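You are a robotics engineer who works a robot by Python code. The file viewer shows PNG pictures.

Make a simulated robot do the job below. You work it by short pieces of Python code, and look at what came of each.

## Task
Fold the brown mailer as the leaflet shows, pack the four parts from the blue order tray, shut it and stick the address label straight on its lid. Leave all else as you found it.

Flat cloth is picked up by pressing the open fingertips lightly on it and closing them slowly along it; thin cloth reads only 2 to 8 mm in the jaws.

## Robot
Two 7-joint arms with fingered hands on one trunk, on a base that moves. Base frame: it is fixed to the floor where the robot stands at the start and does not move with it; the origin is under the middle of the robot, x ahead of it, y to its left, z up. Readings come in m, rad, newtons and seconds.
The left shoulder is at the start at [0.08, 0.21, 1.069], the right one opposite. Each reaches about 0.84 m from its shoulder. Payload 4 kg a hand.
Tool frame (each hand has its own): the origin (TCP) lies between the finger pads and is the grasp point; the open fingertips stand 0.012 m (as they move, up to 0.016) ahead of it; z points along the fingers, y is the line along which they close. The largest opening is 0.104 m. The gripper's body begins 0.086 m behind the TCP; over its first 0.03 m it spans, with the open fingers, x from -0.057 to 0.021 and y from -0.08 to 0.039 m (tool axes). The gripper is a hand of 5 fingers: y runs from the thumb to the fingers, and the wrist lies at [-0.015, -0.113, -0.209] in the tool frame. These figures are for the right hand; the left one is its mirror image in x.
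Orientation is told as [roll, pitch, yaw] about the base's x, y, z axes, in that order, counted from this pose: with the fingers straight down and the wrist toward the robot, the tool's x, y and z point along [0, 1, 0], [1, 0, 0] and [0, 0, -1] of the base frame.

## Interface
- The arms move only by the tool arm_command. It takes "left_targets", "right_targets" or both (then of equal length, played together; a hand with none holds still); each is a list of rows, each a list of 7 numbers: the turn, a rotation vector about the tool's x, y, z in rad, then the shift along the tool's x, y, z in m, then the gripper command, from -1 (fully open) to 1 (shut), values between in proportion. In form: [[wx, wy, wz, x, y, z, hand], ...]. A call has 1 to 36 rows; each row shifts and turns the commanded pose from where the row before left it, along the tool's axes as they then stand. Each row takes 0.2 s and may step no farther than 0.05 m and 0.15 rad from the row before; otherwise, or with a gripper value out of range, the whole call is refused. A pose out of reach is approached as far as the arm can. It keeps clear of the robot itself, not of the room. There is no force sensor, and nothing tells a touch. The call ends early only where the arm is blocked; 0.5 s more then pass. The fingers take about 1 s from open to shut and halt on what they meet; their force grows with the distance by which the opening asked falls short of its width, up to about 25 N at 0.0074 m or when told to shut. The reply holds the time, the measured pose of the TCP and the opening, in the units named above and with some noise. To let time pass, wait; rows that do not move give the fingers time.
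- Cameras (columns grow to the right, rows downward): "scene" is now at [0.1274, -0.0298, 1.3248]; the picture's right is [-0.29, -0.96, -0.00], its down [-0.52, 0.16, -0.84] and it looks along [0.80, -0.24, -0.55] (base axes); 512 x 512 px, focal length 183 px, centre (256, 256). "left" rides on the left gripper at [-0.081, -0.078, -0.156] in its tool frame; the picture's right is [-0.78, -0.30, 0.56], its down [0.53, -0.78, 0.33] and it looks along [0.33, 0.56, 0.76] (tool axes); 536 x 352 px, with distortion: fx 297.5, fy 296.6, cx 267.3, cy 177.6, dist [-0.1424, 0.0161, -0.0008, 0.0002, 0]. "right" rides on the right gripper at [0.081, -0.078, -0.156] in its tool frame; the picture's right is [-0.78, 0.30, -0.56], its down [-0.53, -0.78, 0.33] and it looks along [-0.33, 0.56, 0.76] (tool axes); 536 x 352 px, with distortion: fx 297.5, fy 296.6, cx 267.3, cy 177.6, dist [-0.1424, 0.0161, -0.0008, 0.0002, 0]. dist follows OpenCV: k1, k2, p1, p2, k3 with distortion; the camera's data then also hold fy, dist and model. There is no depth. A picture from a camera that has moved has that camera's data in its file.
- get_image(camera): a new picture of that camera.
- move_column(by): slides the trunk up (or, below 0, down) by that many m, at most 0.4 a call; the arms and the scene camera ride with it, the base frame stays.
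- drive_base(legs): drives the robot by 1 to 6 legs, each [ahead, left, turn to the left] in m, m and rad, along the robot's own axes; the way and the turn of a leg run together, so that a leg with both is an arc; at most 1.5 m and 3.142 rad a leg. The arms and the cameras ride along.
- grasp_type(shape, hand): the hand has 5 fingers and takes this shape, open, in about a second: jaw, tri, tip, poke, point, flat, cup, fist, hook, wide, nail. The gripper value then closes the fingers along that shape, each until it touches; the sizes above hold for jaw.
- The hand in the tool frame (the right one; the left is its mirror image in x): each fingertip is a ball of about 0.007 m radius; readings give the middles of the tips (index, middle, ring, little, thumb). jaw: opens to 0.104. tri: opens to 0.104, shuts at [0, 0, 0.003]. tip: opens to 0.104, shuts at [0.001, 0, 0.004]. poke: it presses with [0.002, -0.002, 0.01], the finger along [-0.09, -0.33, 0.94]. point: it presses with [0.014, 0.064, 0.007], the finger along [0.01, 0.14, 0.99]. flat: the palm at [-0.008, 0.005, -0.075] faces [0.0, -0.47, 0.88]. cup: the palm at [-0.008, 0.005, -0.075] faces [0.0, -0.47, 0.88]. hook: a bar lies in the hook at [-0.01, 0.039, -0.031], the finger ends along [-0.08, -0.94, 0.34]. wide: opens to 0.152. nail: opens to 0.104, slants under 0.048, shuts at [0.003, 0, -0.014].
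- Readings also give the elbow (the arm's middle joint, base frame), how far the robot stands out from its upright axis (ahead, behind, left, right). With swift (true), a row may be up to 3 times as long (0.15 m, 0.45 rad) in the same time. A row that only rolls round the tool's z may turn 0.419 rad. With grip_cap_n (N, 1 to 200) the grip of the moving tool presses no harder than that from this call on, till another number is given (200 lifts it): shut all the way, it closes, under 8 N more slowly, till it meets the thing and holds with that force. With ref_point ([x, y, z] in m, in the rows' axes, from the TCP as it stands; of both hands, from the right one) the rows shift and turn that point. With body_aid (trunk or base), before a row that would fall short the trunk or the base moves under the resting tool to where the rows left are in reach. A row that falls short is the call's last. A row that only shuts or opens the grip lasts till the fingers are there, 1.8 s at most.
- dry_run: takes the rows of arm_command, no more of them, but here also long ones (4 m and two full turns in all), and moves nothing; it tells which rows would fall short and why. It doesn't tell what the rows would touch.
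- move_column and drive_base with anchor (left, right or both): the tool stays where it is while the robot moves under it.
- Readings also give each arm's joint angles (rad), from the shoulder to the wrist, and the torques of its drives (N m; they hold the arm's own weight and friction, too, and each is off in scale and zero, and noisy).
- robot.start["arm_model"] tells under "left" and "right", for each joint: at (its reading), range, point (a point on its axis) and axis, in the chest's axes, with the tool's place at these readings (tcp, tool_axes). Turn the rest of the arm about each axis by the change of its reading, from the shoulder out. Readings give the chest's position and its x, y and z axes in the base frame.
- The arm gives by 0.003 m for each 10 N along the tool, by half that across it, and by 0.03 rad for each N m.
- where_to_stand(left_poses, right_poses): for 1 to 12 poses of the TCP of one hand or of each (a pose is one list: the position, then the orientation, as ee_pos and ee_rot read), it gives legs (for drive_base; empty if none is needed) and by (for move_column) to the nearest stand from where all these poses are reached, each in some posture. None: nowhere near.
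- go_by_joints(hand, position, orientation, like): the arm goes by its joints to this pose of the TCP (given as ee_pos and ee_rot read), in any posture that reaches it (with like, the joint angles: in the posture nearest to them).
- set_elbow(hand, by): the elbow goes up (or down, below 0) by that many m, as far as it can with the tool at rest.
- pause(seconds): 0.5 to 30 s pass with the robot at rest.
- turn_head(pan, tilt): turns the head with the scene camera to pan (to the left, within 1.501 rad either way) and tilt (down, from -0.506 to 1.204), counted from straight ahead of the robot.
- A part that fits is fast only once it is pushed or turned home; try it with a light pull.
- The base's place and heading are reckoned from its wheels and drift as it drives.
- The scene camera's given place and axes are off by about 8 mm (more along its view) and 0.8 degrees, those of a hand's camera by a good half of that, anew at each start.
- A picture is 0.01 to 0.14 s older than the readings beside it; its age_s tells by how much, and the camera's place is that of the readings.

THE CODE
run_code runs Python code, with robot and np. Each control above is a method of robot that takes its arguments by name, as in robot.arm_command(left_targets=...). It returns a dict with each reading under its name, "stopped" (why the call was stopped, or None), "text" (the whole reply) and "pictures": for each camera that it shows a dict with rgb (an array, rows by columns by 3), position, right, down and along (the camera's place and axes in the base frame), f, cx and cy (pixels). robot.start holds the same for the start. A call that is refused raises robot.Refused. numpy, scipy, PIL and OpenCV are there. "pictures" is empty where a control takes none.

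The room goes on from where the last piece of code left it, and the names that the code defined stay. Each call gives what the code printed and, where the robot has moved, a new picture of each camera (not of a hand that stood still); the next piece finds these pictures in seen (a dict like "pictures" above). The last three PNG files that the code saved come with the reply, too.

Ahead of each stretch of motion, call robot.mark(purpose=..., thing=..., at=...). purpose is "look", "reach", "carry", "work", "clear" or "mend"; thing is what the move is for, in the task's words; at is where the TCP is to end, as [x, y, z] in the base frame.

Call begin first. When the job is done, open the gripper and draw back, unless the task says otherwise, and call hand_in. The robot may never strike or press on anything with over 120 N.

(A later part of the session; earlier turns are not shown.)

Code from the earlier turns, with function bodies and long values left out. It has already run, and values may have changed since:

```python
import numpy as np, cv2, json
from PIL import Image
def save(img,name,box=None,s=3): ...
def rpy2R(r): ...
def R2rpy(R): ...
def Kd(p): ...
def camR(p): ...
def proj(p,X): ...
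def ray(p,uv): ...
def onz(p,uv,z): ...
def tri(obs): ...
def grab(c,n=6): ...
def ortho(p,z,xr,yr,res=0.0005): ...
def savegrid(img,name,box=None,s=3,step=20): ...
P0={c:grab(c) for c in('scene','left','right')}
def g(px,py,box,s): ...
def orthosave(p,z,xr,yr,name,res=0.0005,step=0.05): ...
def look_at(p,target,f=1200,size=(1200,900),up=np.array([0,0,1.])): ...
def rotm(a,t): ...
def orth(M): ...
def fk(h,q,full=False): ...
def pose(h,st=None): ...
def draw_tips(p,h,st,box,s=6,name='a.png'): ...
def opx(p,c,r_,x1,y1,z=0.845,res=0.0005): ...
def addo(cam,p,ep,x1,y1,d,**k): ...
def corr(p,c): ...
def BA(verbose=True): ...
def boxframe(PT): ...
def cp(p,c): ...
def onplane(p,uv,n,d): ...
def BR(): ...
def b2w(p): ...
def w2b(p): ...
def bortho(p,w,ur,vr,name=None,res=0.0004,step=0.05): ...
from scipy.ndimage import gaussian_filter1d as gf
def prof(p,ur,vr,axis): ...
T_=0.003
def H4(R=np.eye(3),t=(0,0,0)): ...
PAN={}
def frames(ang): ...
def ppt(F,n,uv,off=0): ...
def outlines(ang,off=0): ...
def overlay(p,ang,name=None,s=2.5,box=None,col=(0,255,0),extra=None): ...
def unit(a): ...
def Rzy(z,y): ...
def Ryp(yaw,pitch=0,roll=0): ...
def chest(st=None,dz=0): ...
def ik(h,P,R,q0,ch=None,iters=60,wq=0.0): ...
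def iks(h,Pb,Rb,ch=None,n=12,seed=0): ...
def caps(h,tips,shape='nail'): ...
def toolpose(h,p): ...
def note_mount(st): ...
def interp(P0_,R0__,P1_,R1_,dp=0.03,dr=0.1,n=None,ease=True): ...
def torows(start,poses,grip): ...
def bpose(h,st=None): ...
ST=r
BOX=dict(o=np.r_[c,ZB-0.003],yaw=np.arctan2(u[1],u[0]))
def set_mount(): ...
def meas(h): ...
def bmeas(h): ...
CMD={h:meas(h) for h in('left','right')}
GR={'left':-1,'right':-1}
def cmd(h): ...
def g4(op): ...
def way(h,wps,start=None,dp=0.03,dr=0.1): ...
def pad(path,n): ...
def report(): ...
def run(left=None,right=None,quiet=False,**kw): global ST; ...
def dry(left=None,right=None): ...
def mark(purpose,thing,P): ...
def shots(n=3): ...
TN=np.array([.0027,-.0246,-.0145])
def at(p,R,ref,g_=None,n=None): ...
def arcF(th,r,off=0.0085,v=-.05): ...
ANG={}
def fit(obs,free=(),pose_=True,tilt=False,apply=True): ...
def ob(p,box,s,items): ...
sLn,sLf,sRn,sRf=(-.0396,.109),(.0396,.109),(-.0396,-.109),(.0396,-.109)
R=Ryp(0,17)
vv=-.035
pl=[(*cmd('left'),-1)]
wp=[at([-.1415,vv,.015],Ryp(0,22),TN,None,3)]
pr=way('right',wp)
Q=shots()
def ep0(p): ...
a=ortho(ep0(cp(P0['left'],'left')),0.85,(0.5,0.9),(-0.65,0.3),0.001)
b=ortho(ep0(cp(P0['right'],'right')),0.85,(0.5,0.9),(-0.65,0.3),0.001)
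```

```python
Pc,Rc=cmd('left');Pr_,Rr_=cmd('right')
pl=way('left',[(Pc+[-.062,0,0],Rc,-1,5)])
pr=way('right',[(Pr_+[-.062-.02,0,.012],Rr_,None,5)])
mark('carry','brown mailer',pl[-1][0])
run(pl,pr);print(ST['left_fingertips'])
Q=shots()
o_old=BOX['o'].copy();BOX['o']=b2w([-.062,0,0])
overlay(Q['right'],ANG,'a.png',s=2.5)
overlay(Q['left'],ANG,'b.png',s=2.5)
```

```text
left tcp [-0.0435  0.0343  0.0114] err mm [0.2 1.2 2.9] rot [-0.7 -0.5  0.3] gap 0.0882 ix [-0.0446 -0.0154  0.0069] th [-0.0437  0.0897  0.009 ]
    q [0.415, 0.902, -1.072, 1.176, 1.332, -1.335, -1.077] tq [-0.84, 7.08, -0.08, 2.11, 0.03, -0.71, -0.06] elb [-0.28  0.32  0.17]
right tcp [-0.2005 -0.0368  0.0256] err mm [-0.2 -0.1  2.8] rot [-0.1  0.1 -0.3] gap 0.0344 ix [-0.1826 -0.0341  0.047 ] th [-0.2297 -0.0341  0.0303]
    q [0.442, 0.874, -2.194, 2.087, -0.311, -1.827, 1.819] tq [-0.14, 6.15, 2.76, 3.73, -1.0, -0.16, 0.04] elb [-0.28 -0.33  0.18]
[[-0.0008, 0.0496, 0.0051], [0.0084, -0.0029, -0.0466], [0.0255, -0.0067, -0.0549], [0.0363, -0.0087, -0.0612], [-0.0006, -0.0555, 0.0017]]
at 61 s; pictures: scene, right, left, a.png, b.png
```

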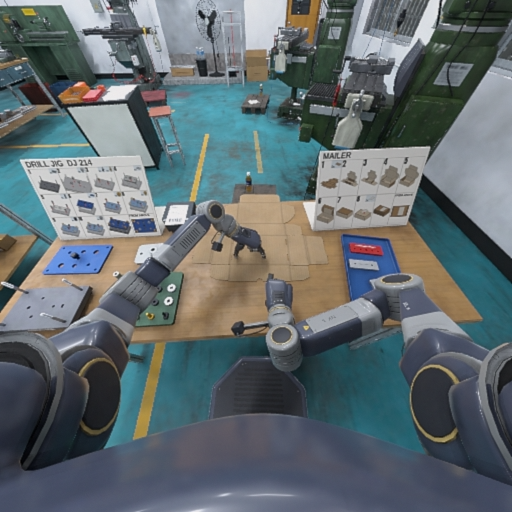

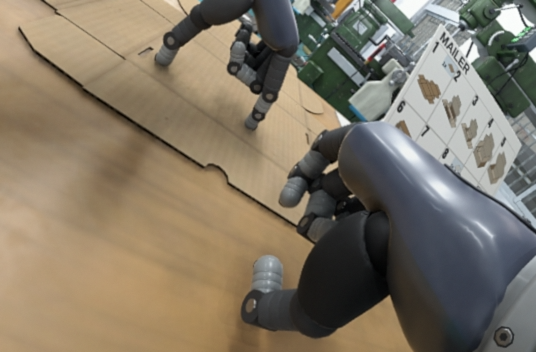

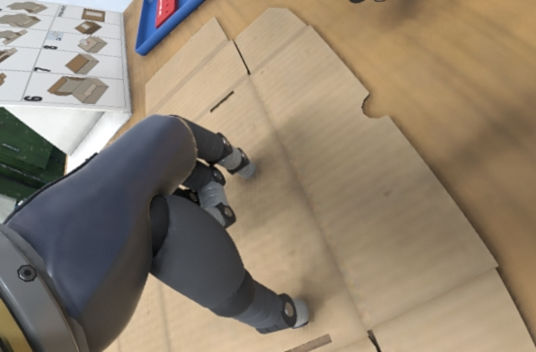

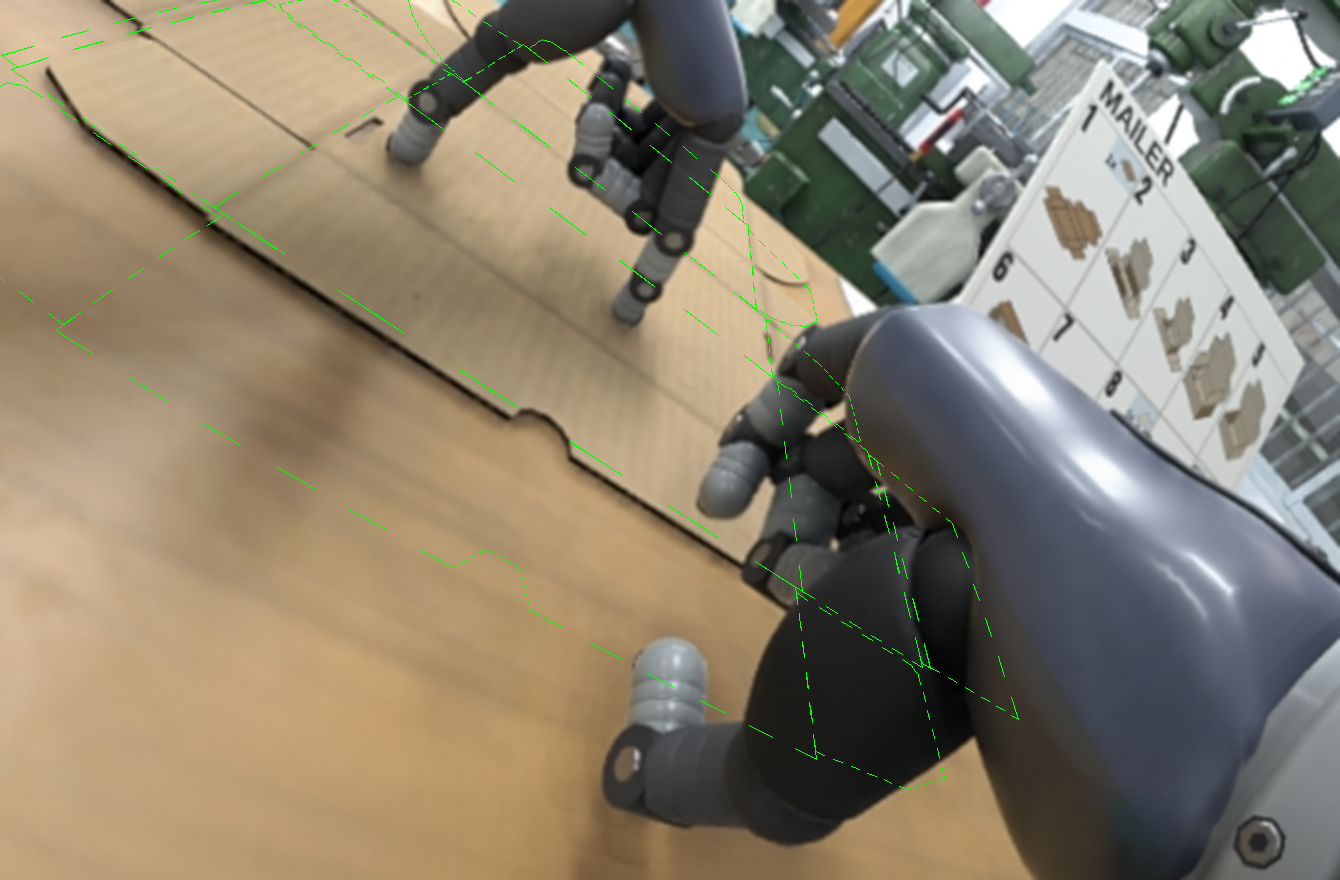

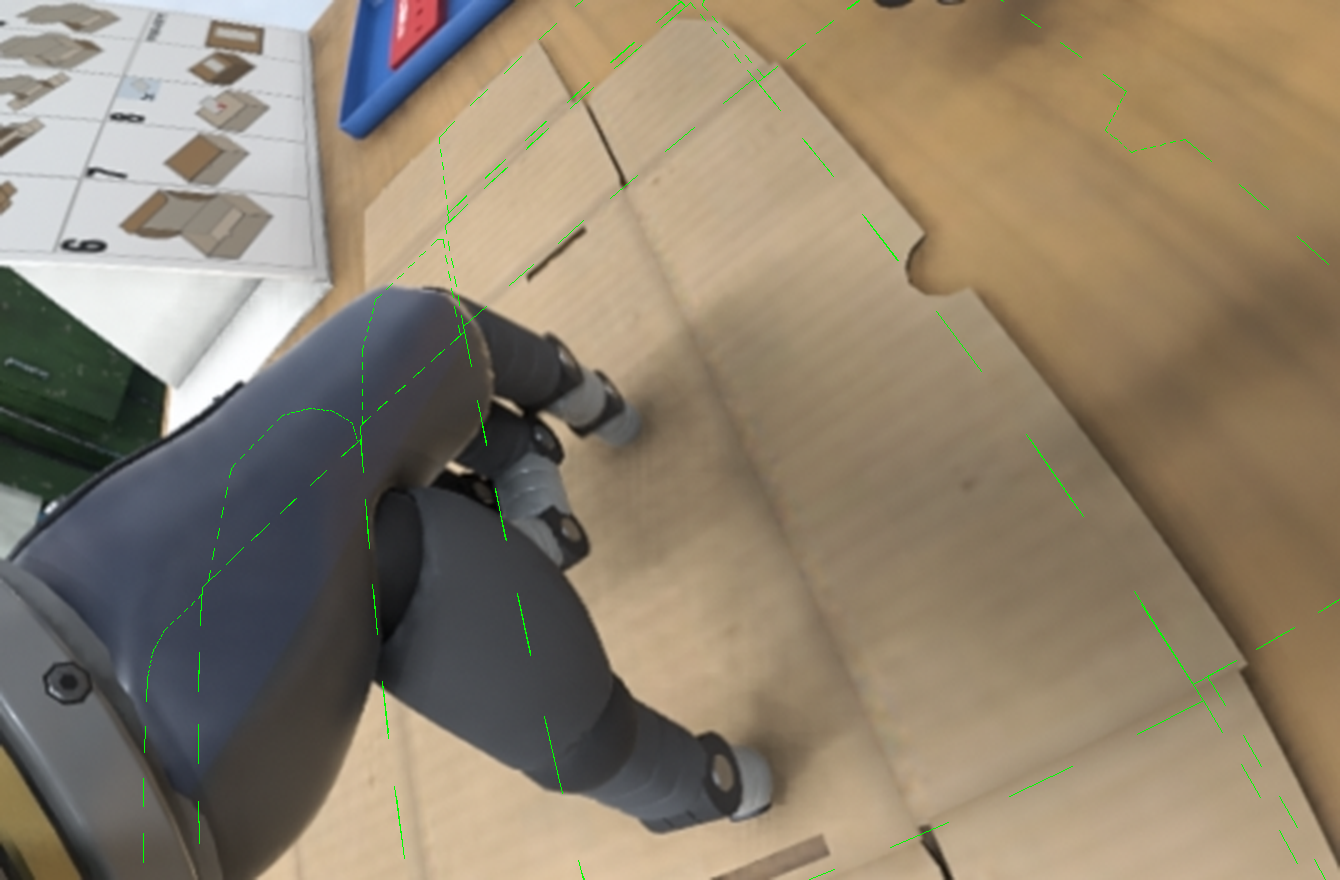

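```python
BOX['o']=o_old
fit(ob(Q['right'],(0,0),2.5,[((312,146),'base',(-.076,.1132)),((512,416),'F',(-.146,.011)),((571,456),'F',(-.146,-.011)),((49,68),'eFL',(-.1275,.1825))])+ob(Q['left'],(0,0),2.5,[((556,254),'base',sRn,0),((624,186),'base',(-.076,-.1132)),((924,827),'base',(-.076,.1132)),((924,234),'F',(-.146,-.011)),((972,289),'F',(-.146,.011)),((540,40),'IR',(-.0685,-.263)),((1246,663),'F',(-.146,.112))]),['F'])
print(BOX)
def tips_for(shape,op):
    if shape=='jaw':
        y=op/2+.007;return [[.006,y,.003],[-.011,y,.004],[-.028,y+.001,0],[-.043,y,-.017],[0,-y,.002]]
    y=op/2+.007;z=.003 if (shape!='nail' or op>.06) else -.014
    return [[0,y,z],[-.0087,-.0047,-.0464],[-.0251,-.0069,-.0549],[-.037,-.0079,-.0615],[0,-y,z]]
SH={'left':'nail','right':'nail'}
_cc={}
def hand_spheres(h,P,R,g_,shape=None):
    shape=shape or SH[h];op=round((1-g_)/2*.104,3);k=(h,shape,op)
    if k not in _cc:
        t=np.array(tips_for(shape,op));t[:,0]*=(-1 if h=='left' else 1);_cc[k]=caps(h,t)
    sp,rad=_cc[k];return sp@R.T+P,rad
def poly_dist(pts,F,n):
    Mi=np.linalg.inv(F[n]);L=pts@Mi[:3,:3].T+Mi[:3,3];o=np.array(PAN[n][3]);a=o;b=np.roll(o,-1,0)
    d=b-a;t=np.clip(((L[:,None,:2]-a)*d).sum(2)/(d*d).sum(1),0,1);de=np.linalg.norm(L[:,None,:2]-(a+t[...,None]*d),axis=2).min(1)
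    y=L[:,1:2];x=L[:,0:1];cr=((a[:,1]>y)!=(b[:,1]>y))&(x<d[:,0]*(y-a[:,1])/np.where(d[:,1]==0,1e-9,d[:,1])+a[:,0]);de[cr.sum(1)%2==1]=0
    return np.hypot(de,L[:,2]-T_/2)-T_/2
def clear(h,P,R,g_,ang,shape=None,thr=0.01,show=True):
    sp,rad=hand_spheres(h,P,R,g_,shape);F=frames(ang);out={}
    for n in PAN:
        d=poly_dist(sp,F,n)-rad;i=np.argmin(d)
        if d[i]<thr: out[n]=(round(float(d[i])*1e3),np.round(R.T@(sp[i]-P)*1e3).astype(int).tolist())
    W=b2w(sp);e=(W[:,0]-(EDGE[0]+EDGE[1]*W[:,1]));zz=W[:,2]-BOX['o'][2]
    d=np.hypot(np.maximum(-e,0),np.maximum(np.maximum(zz,-.03-zz),0))-rad;i=np.argmin(d)
    if d[i]<thr: out['table']=(round(float(d[i])*1e3),np.round(R.T@(sp[i]-P)*1e3).astype(int).tolist())
    return out
EDGE=[0.5835,0.038]
def hh(L,Rr,sl=None,sr=None):
    a,ra=hand_spheres('left',*L,sl);b,rb=hand_spheres('right',*Rr,sr)
    return round(float((np.linalg.norm(a[:,None]-b[None],axis=2)-ra[:,None]-rb[None]).min())*1e3)
def armcheck(h,path,q0=None,ch=None):
    q=np.array(q0 if q0 is not None else ST[h+'_joint angles']);worst=(0,9,9)
    for P,R,g_ in path:
        q,e,m,el=ik(h,b2w(P),BR()@R,q,ch,wq=0.15);worst=(max(worst[0],e),min(worst[1],m),min(worst[2],w2b(el)[2]))
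    print(h,'ik err %.4f margin %.2f elbow w %.3f'%worst,'end q',np.round(q,2));return q
op=.08;IXo=np.array([0,op/2+.007,.003])
pl=way('left',[(cmd('left')[0]+[0,0,.03],cmd('left')[1],-1,2),at([.088,.222,.03],Ryp(-15,-10),IXo,g4(op)),at([.088,.222,.012],Ryp(-15,-10),IXo,None,2)],dr=0.12)
pr=way('right',[at([.086,-.222,.03],Ryp(15,-10),IXo,g4(op),len(pl)-2),at([.086,-.222,.012],Ryp(15,-10),IXo,None,2)])
print(len(pl),min(hh(a,b) for a,b in zip(pl,pr)))
for h,p in(('left',pl),('right',pr)):
    armcheck(h,p);print([clear(h,*q,ANG) for q in p[::3]+p[-1:]])
dry(pl,pr)
print('leaflet corner',w2b(onz(Q['left'],g(331,284,(0,0),2.5),0.85)))
```

```text
shift mm (box) [-0.4  0.9  0. ] dyaw 0.09 tilt [-0. -0.] {'F': np.float64(0.9)} res [ 0.2  1.  -0.8  0.7 -0.5  0.  -2.2 -1.8  1.   1.3  0.5  0.8 -2.1  0.3
  0.9 -0.2 -0.5 -0.5 -0.8 -0.6 -0.6 -1.3]
{'o': array([ 0.89185655, -0.26232265,  0.84990399]), 'yaw': np.float64(-0.10766539008145093)}
16 77
left ik err 0.0000 margin 0.68 elbow w 0.189 end q [ 0.72  1.07 -1.27  1.19  0.94 -1.17  0.13]
[{}, {}, {}, {}, {}, {'table': (5, [0, 47, 3])}, {'table': (5, [0, 47, 3])}]
right ik err 0.0001 margin 0.39 elbow w 0.132 end q [ 0.7   1.06 -1.25  1.19  0.92 -1.17  0.13]
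[{}, {}, {}, {}, {}, {'table': (5, [0, 47, 3])}, {'table': (5, [0, 47, 3])}]
every row is in reach
left 
leaflet corner [ 1.04302976e-01 -2.35482479e-01  9.60051509e-05]
at 63 s; pictures: scene
```

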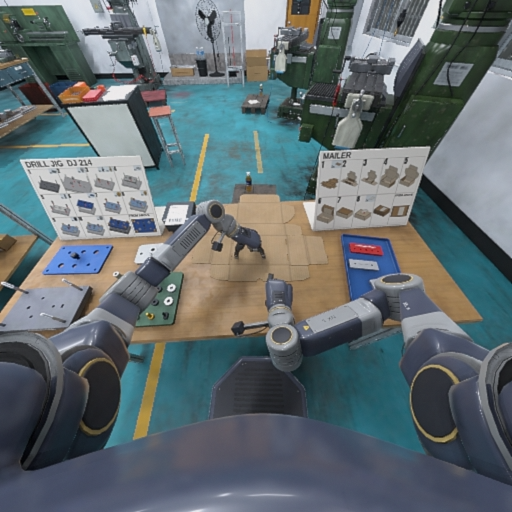

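```python
pl=way('left',[(cmd('left')[0]+[0,0.01,.03],cmd('left')[1],-1,2),at([.083,.212,.028],Ryp(-15,-10),IXo,g4(op)),at([.083,.212,.007],Ryp(-15,-10),IXo,None,3)],dr=0.13)
pr=way('right',[at([.083,-.212,.028],Ryp(15,-10),IXo,g4(op),len(pl)-3),at([.083,-.212,.007],Ryp(15,-10),IXo,None,3)])
mark('mend','brown mailer',pr[-1][0])
run(pl,pr);print(ST['left_fingertips'],ST['right_fingertips'])
Q=shots()
overlay(Q['right'],ANG,'a.png',s=2.5)
overlay(Q['left'],ANG,'b.png',s=2.5)
```

```text
left tcp [0.0399 0.2232 0.019 ] err mm [ 1.1 -0.6  0.9] rot [-0.1 -0.4  0.1] gap 0.0796 ix [0.0844 0.2123 0.0064] th [-0.0069  0.2358  0.0239]
    q [0.661, 0.904, -1.025, 1.237, 0.726, -1.274, 0.051] tq [0.48, 8.73, 1.29, 3.16, -0.1, 0.52, -0.06] elb [-0.31  0.36  0.18]
right tcp [ 0.0373 -0.2221  0.019 ] err mm [-1.5  1.7  0.9] rot [ 0.   0.2 -0.2] gap 0.0796 ix [ 0.0816 -0.2107  0.0072] th [-0.0084 -0.2344  0.0247]
    q [0.681, 1.503, -1.936, 1.223, 1.449, -0.757, 0.386] tq [0.44, 13.28, 4.34, -0.06, -0.2, 0.69, 0.09] elb [-0.26 -0.42  0.36]
[[0.0008, 0.0472, 0.0048], [0.0091, -0.004, -0.0472], [0.0255, -0.0067, -0.0549], [0.0355, -0.0088, -0.0623], [0.0001, -0.0486, 0.0032]] [[-0.0002, 0.0471, 0.0036], [-0.0087, -0.0047, -0.0464], [-0.0251, -0.0069, -0.0549], [-0.037, -0.0079, -0.0615], [-0.0002, -0.0476, 0.0028]]
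at 67 s; pictures: scene, right, left, a.png, b.png
```

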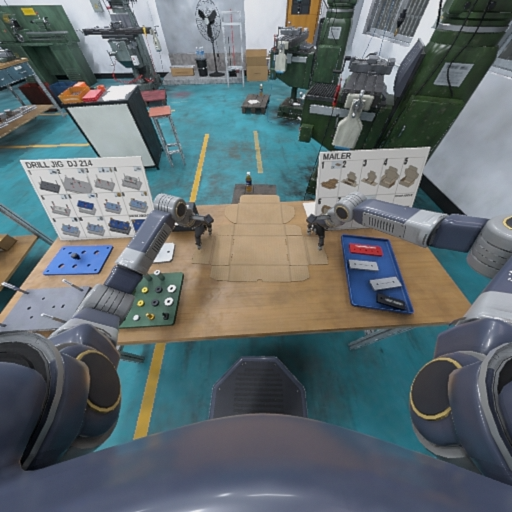

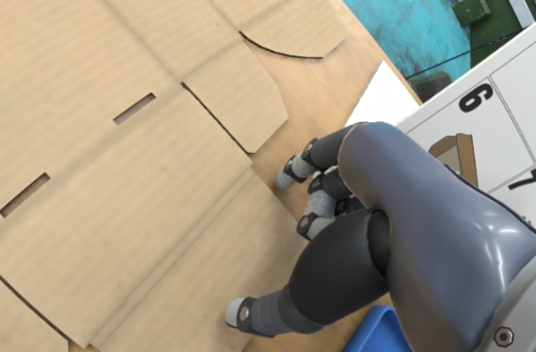

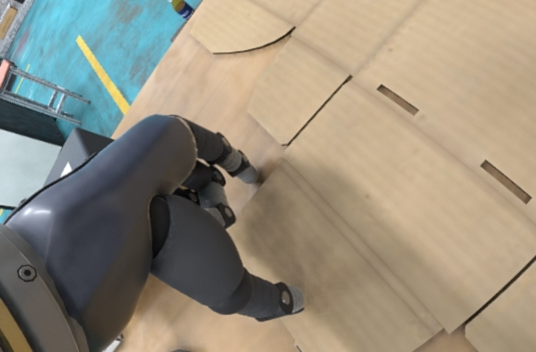

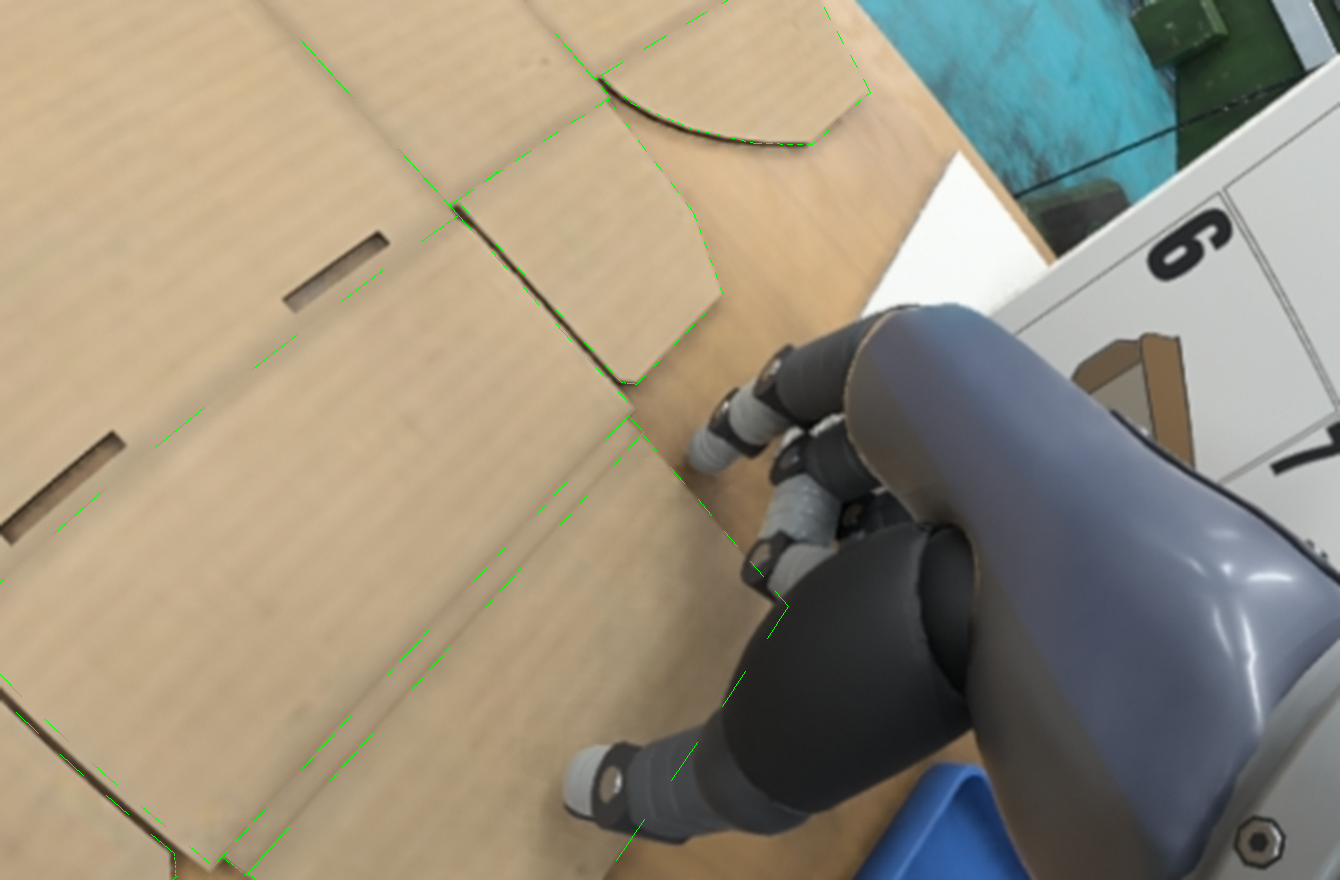

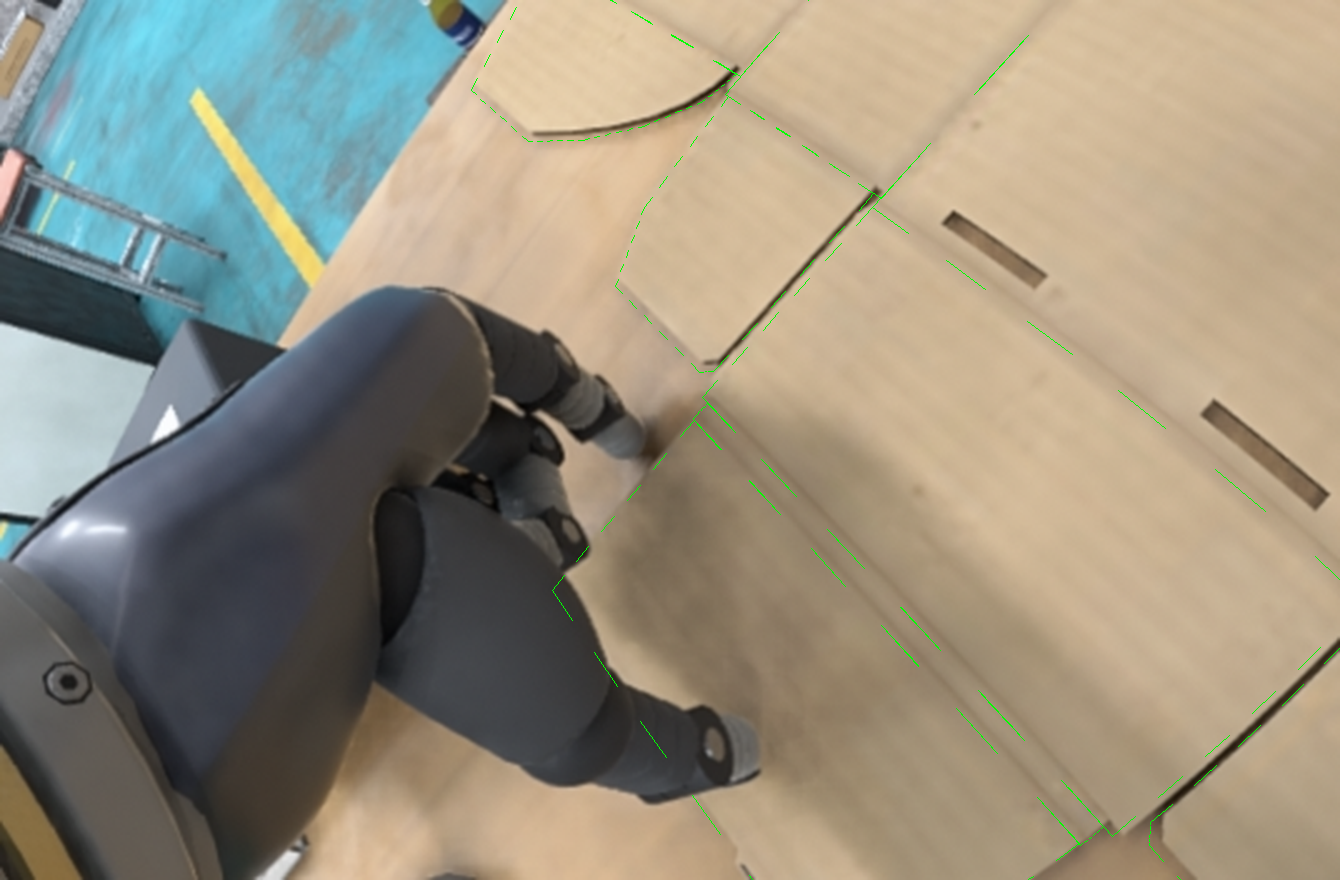

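```python
pl=way('left',[at([.077,.212,.0052],Ryp(-15,-10),IXo,None,2),at([.013,.212,.0052],Ryp(-15,-10),IXo,None,5)])
pr=way('right',[at([.079,-.2135,.0048],Ryp(15,-10),IXo,None,2),at([.015,-.2135,.0048],Ryp(15,-10),IXo,None,5)])
mark('carry','brown mailer',pr[-1][0])
run(pl,pr);print(ST['left_fingertips'],ST['right_fingertips'])
Q=shots()
o_old=BOX['o'].copy();BOX['o']=b2w([-.062,0,0])
overlay(Q['right'],ANG,'a.png',s=2.5)
overlay(Q['left'],ANG,'b.png',s=2.5)
```

```text
left tcp [-0.0296  0.2241  0.0179] err mm [1.6 0.2 1.5] rot [-0.2 -1.1  0.3] gap 0.0792 ix [0.0149 0.2132 0.0058] th [-0.0765  0.2365  0.0222]
    q [0.881, 0.742, -1.133, 1.552, 0.642, -1.356, 0.093] tq [-0.13, 6.17, 0.17, 2.05, 0.15, -0.58, -0.14] elb [-0.37  0.37  0.15]
right tcp [-0.0294 -0.2235  0.0188] err mm [-0.2  1.9  2.9] rot [ 0.2 -0.1 -0.4] gap 0.0796 ix [ 0.015  -0.2121  0.0073] th [-0.0752 -0.2356  0.0242]
    q [0.831, 1.546, -2.014, 1.531, 1.26, -0.714, 0.634] tq [-0.2, 11.4, 3.72, 0.11, -0.01, 0.1, -0.01] elb [-0.29 -0.45  0.37]
[[0.0008, 0.0472, 0.0048], [0.0091, -0.004, -0.0472], [0.0255, -0.0067, -0.0549], [0.0355, -0.0088, -0.0623], [0.0001, -0.0486, 0.0032]] [[-0.0002, 0.0471, 0.0036], [-0.0087, -0.0047, -0.0464], [-0.0251, -0.0069, -0.0549], [-0.037, -0.0079, -0.0615], [-0.0002, -0.0476, 0.0028]]
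at 69 s; pictures: scene, right, left, a.png, b.png
```

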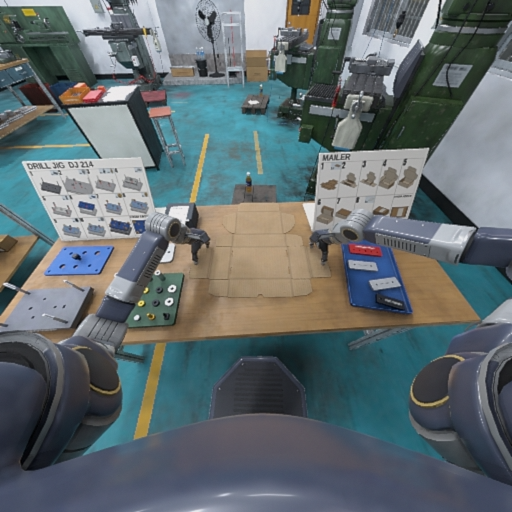

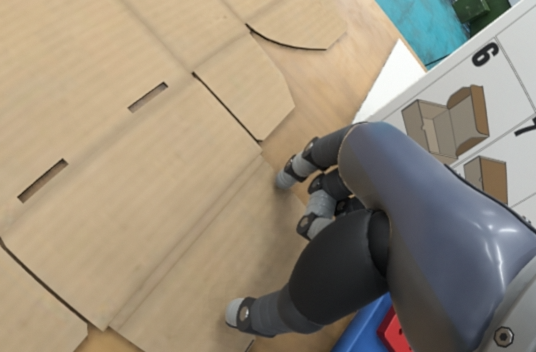

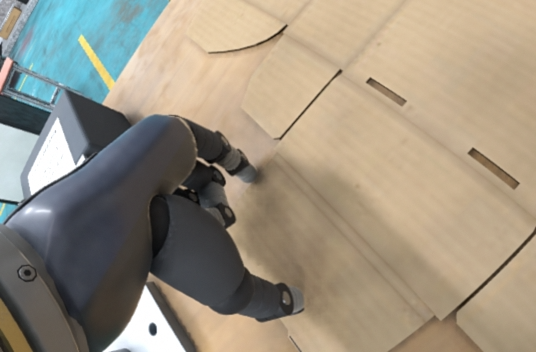

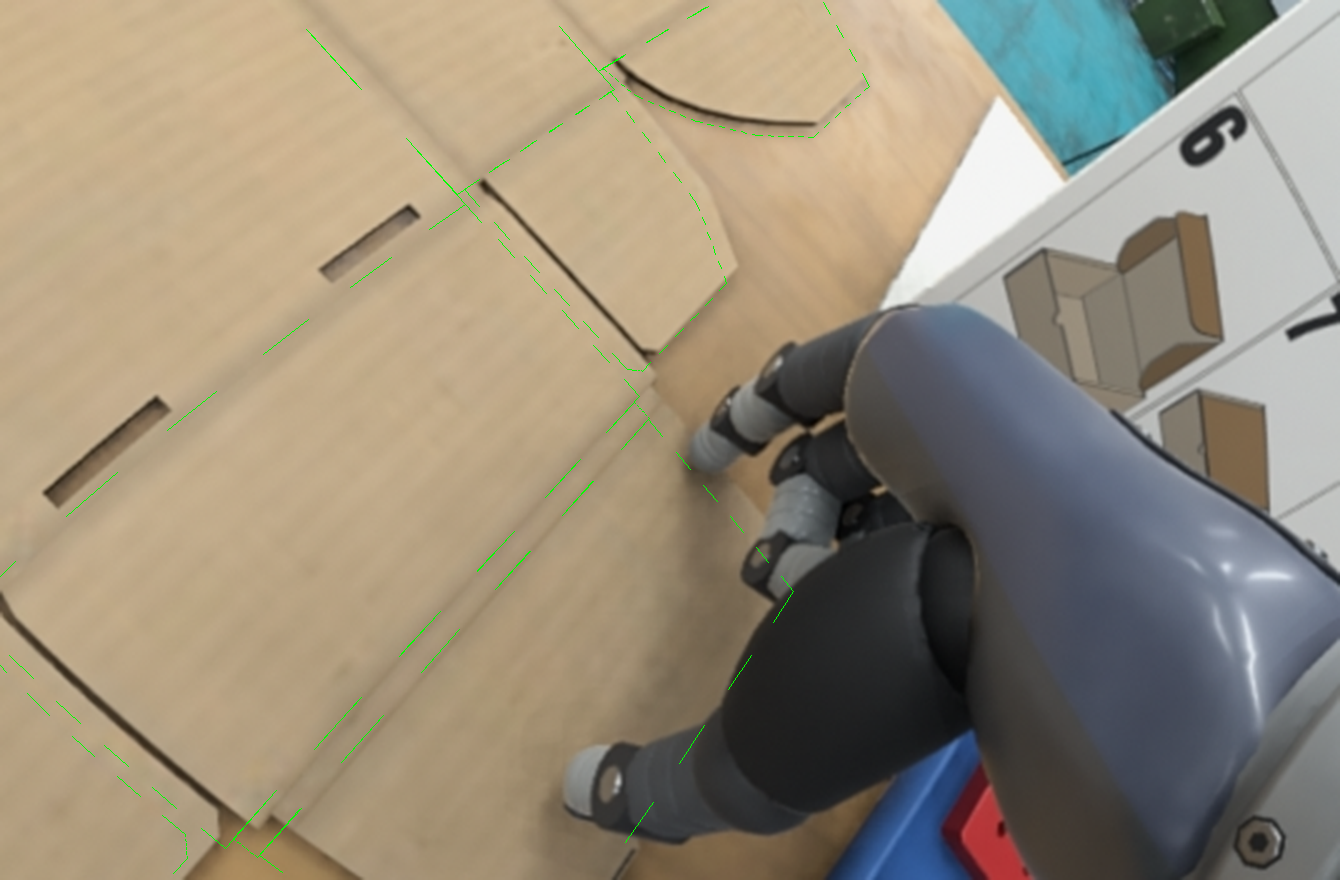

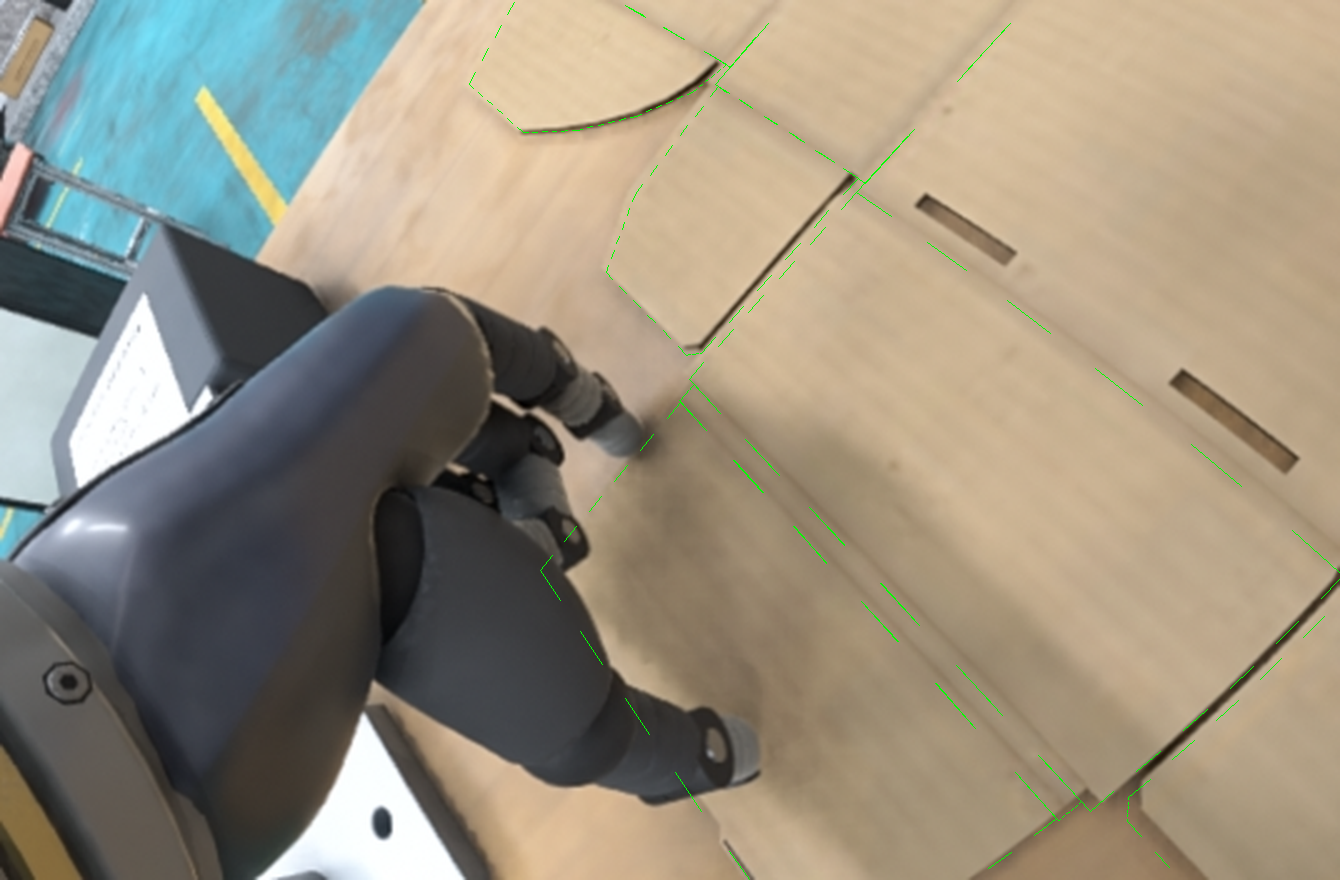

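```python
fit(ob(Q['right'],(0,0),2.5,[((107,451),'base',sRn,0),((369,243),'base',sRf,0),((482,180),'base',(.076,-.112)),((614,58),'lid',(.1475,-.1044))])+ob(Q['left'],(0,0),2.5,[((1234,421),'base',sLn,0),((966,229),'base',sLf,0),((853,175),'base',(.076,.112)),((718,61),'lid',(.1475,.1044))]))
print(BOX);report()
Pc,Rc=cmd('right');tip=Pc+Rc@IXo
pr=way('right',[at([.082,tip[1],.006],Rc,IXo,None,2),at([.080,tip[1],.0035],Rc,IXo,None,2)])
pl=[(*cmd('left'),GR['left'])]
mark('mend','brown mailer',pr[-1][0])
run(pl,pr)
Q=shots()
overlay(Q['right'],ANG,'a.png',s=4,box=(150,60,400,260))
```

```text
shift mm (box) [ 4.6 -1.8  0. ] dyaw 1.07 tilt [0. 0.] {} res [ 0.5  2.   1.7  0.6 -0.8 -0.4  0.4 -0.5 -1.   1.3 -1.5  1.2  0.9 -0.6
 -0.   0.2]
{'o': array([ 0.83462951, -0.25795649,  0.84990399]), 'yaw': np.float64(-0.0889416497008142)}
left tcp [0.0319 0.2253 0.0179] err mm [1.6 0.2 1.5] rot [-0.3 -1.1  0.3] gap 0.0792 ix [0.0763 0.2136 0.0058] th [-0.0147  0.2386  0.0222]
    q [0.881, 0.742, -1.133, 1.552, 0.642, -1.356, 0.093] tq [-0.13, 6.17, 0.17, 2.05, 0.15, -0.58, -0.14] elb [-0.3   0.38  0.15]
right tcp [ 0.0238 -0.2222  0.0188] err mm [-0.1  1.9  2.9] rot [ 0.2 -0.1 -0.4] gap 0.0796 ix [ 0.0684 -0.2116  0.0073] th [-0.0222 -0.2334  0.0242]
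    q [0.831, 1.546, -2.014, 1.531, 1.26, -0.714, 0.634] tq [-0.2, 11.4, 3.72, 0.11, -0.01, 0.1, -0.01] elb [-0.24 -0.44  0.37]
left tcp [0.0319 0.225  0.0179] err mm [ 1.5 -0.1  1.6] rot [-0.3 -1.1  0.3] gap 0.0799 ix [0.0763 0.2132 0.0059] th [-0.0147  0.2383  0.0223]
    q [0.88, 0.742, -1.133, 1.55, 0.642, -1.356, 0.093] tq [-0.04, 5.91, 0.26, 2.1, 0.01, -0.45, -0.15] elb [-0.3   0.38  0.15]
right tcp [ 0.0358 -0.2243  0.0171] err mm [ 0.2 -0.2  2.4] rot [ 0.2 -0.2 -0.3] gap 0.0765 ix [ 0.0799 -0.2136  0.0064] th [-0.0102 -0.2356  0.0224]
    q [0.81, 1.532, -2.0, 1.478, 1.29, -0.717, 0.586] tq [0.36, 10.93, 3.48, 0.2, -0.2, 0.4, 0.09] elb [-0.24 -0.44  0.37]
at 70 s; pictures: scene, right, a.png
```

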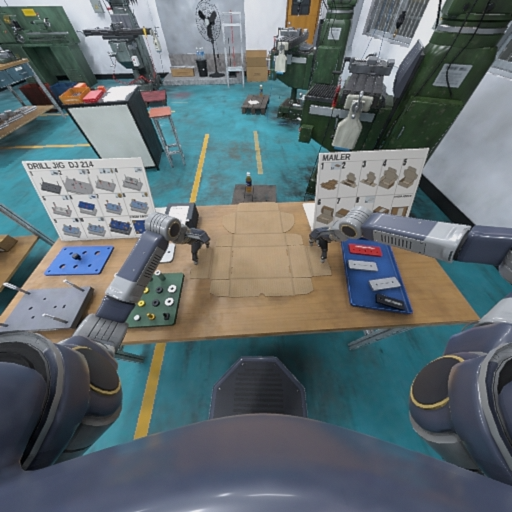

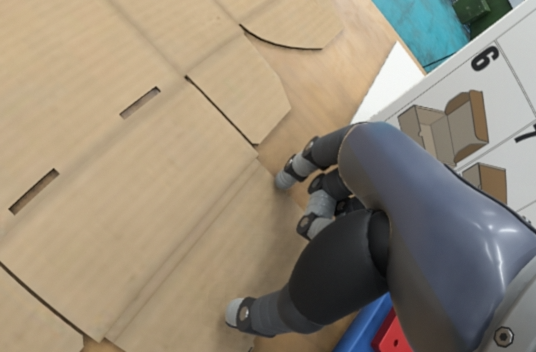

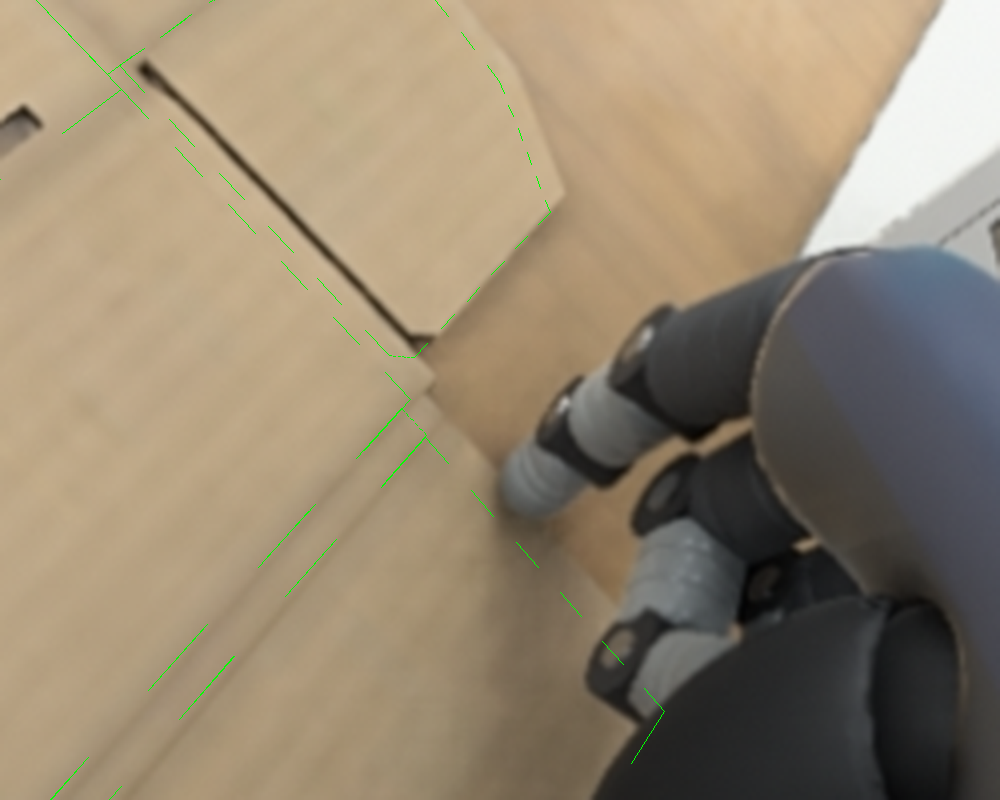

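```python
def drive_world(dx,dy,dth,**kw):
    global ST
    x,y,h=ST['robot x, y, heading'];d=rotm([0,0,1],-h)[:2,:2]@np.array([dx,dy])
    if abs(dth)>1e-4: d=np.linalg.solve(np.array([[np.sin(dth)/dth,-(1-np.cos(dth))/dth],[(1-np.cos(dth))/dth,np.sin(dth)/dth]]),d)
    r=robot.drive_base(legs=[[float(d[0]),float(d[1]),float(dth)]],**kw);ST=r
    x2,y2,h2=r['robot x, y, heading'];R_=rotm([0,0,1],h2-h)
    print('drive',r['stopped'],r['robot x, y, heading'])
    mv=lambda P:R_@(P-[x,y,0])+[x2,y2,0]
    for hd in CMD:
        if kw.get('anchor') not in(hd,'both'): CMD[hd]=(mv(CMD[hd][0]),R_@CMD[hd][1])
    return mv,h2-h
BOX['o']=b2w([.0033,0,0]);BOX['yaw']+=0.0155
mark('carry','brown mailer',cmd('right')[0]+[-.11,0,0])
mv,dth=drive_world(-.11,-.011,.018)
BOX['o']=mv(BOX['o']);BOX['yaw']+=dth
report()
Q=shots()
overlay(Q['right'],ANG,'a.png',s=2.5)
overlay(Q['left'],ANG,'b.png',s=2.5)
```

```text
drive None [0.221, -0.2165, -0.091]
left tcp [0.0345 0.2265 0.0184] err mm [3.9 1.8 2.1] rot [-0.3 -0.7  0.1] gap 0.0783 ix [0.0766 0.2134 0.0077] th [-0.0119  0.2406  0.023 ]
    q [0.876, 0.745, -1.131, 1.545, 0.649, -1.361, 0.089] tq [0.26, 5.89, 0.58, 1.88, -0.55, 0.4, -0.02] elb [-0.29  0.39  0.15]
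right tcp [ 0.0322 -0.2221  0.0194] err mm [3.4 2.4 4.8] rot [ 0.1 -0.3 -0.3] gap 0.0786 ix [ 0.0753 -0.213   0.0078] th [-0.014  -0.2327  0.0247]
    q [0.808, 1.532, -2.0, 1.475, 1.293, -0.717, 0.583] tq [0.04, 10.74, 3.18, -0.12, -0.24, 0.39, 0.08] elb [-0.25 -0.43  0.37]
at 72 s; pictures: scene, right, left, a.png, b.png
```

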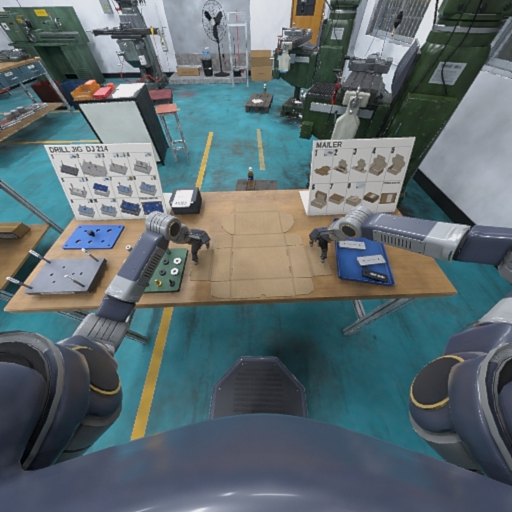

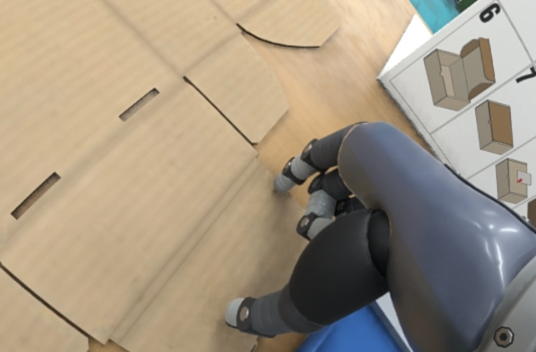

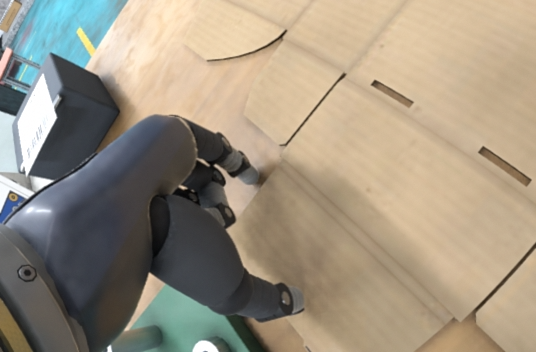

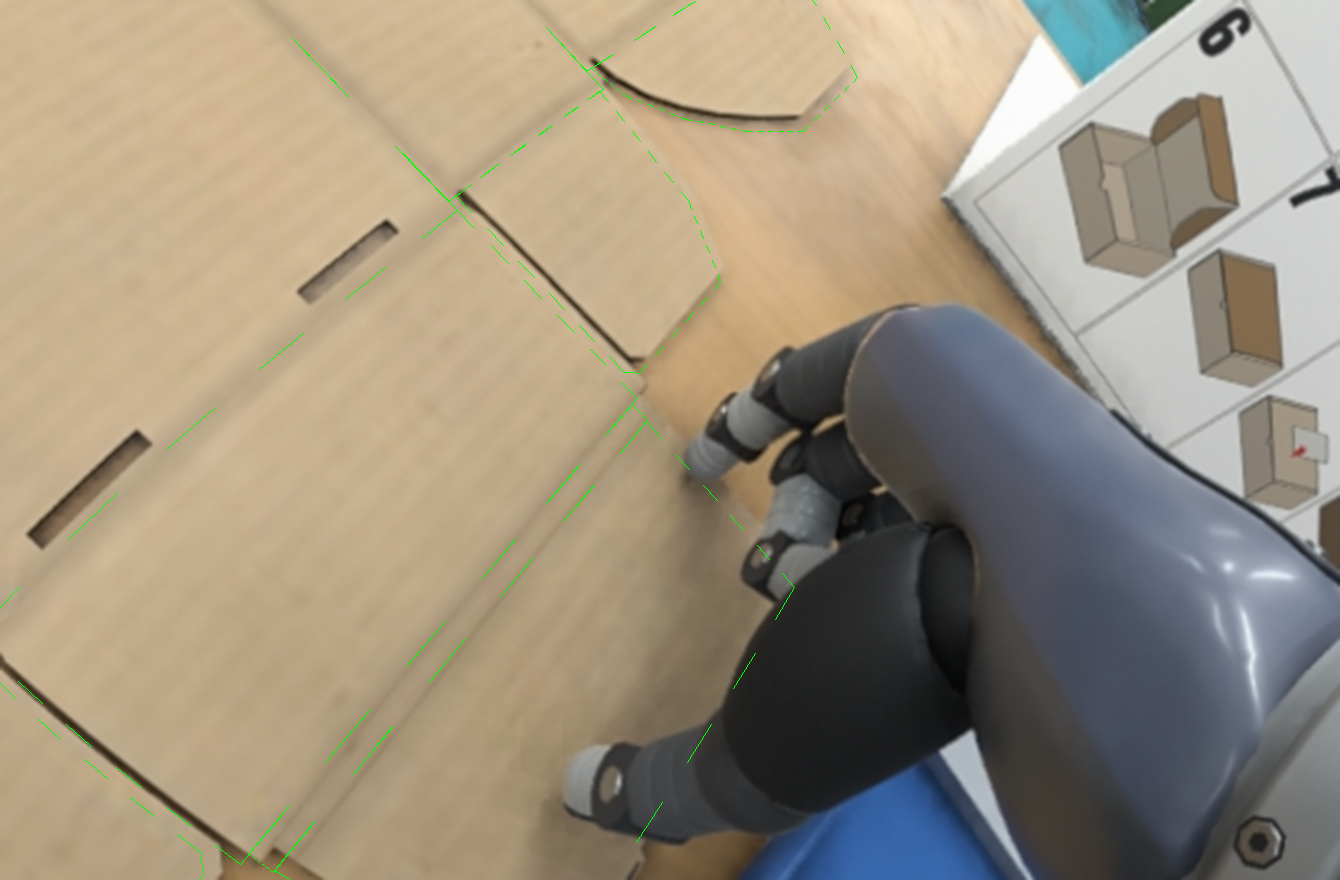

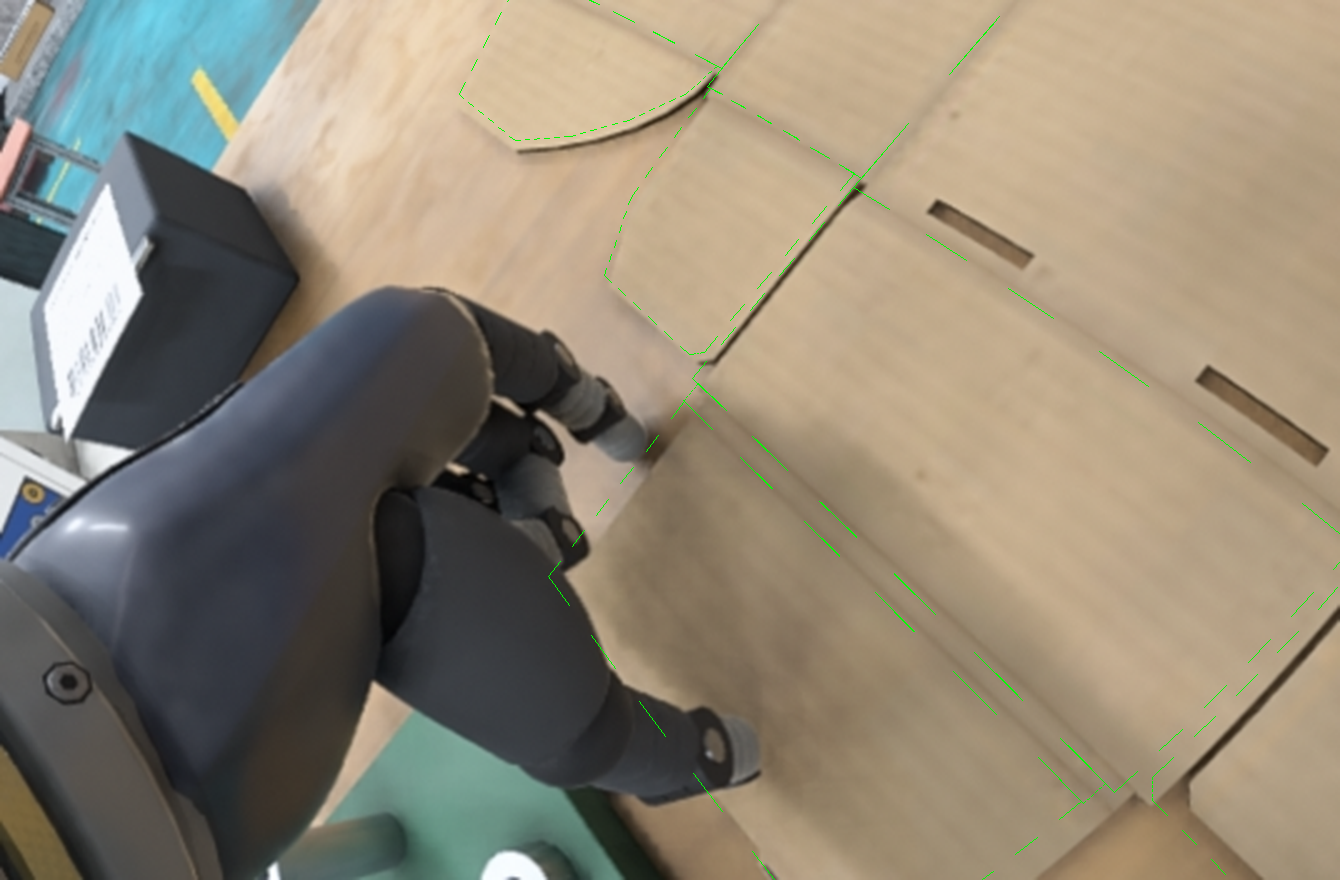

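```python
fit(ob(Q['right'],(0,0),2.5,[((89,489),'base',sRn,0),((348,262),'base',sRf,0),((460,191),'base',(.076,-.112)),((592,58),'lid',(.1475,-.1044))])+ob(Q['left'],(0,0),2.5,[((1262,415),'base',sLn,0),((980,234),'base',sLf,0),((863,184),'base',(.076,.112)),((718,73),'lid',(.1475,.1044))]))
print(BOX);report()
orthosave(Q['scene'],0.85,(0.45,1.25),(-0.85,0.25),'a.png',res=0.0008,step=0.05)
```

```text
shift mm (box) [-0.7 -1.4  0. ] dyaw 1.51 tilt [-0.  0.] {} res [ 1.   1.2  1.3  0.3 -1.  -0.2 -0.4 -0.  -0.8  1.5 -1.   0.9  0.8 -1.1
 -0.1  0.1]
{'o': array([ 0.72588465, -0.26147057,  0.84990399]), 'yaw': np.float64(-0.02613637891849456)}
left tcp [0.0412 0.2268 0.0184] err mm [4.  1.7 2.1] rot [-0.3 -0.7  0.1] gap 0.0783 ix [0.0829 0.2126 0.0077] th [-0.0048  0.2422  0.023 ]
    q [0.876, 0.745, -1.131, 1.545, 0.649, -1.361, 0.089] tq [0.26, 5.89, 0.58, 1.88, -0.55, 0.4, -0.02] elb [-0.28  0.39  0.15]
right tcp [ 0.027  -0.2215  0.0194] err mm [3.4 2.3 4.8] rot [ 0.1 -0.3 -0.3] gap 0.0786 ix [ 0.0704 -0.2136  0.0078] th [-0.0194 -0.2309  0.0247]
    q [0.808, 1.532, -2.0, 1.475, 1.293, -0.717, 0.583] tq [0.04, 10.74, 3.18, -0.12, -0.24, 0.39, 0.08] elb [-0.26 -0.43  0.37]
at 72 s; pictures: a.png
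```

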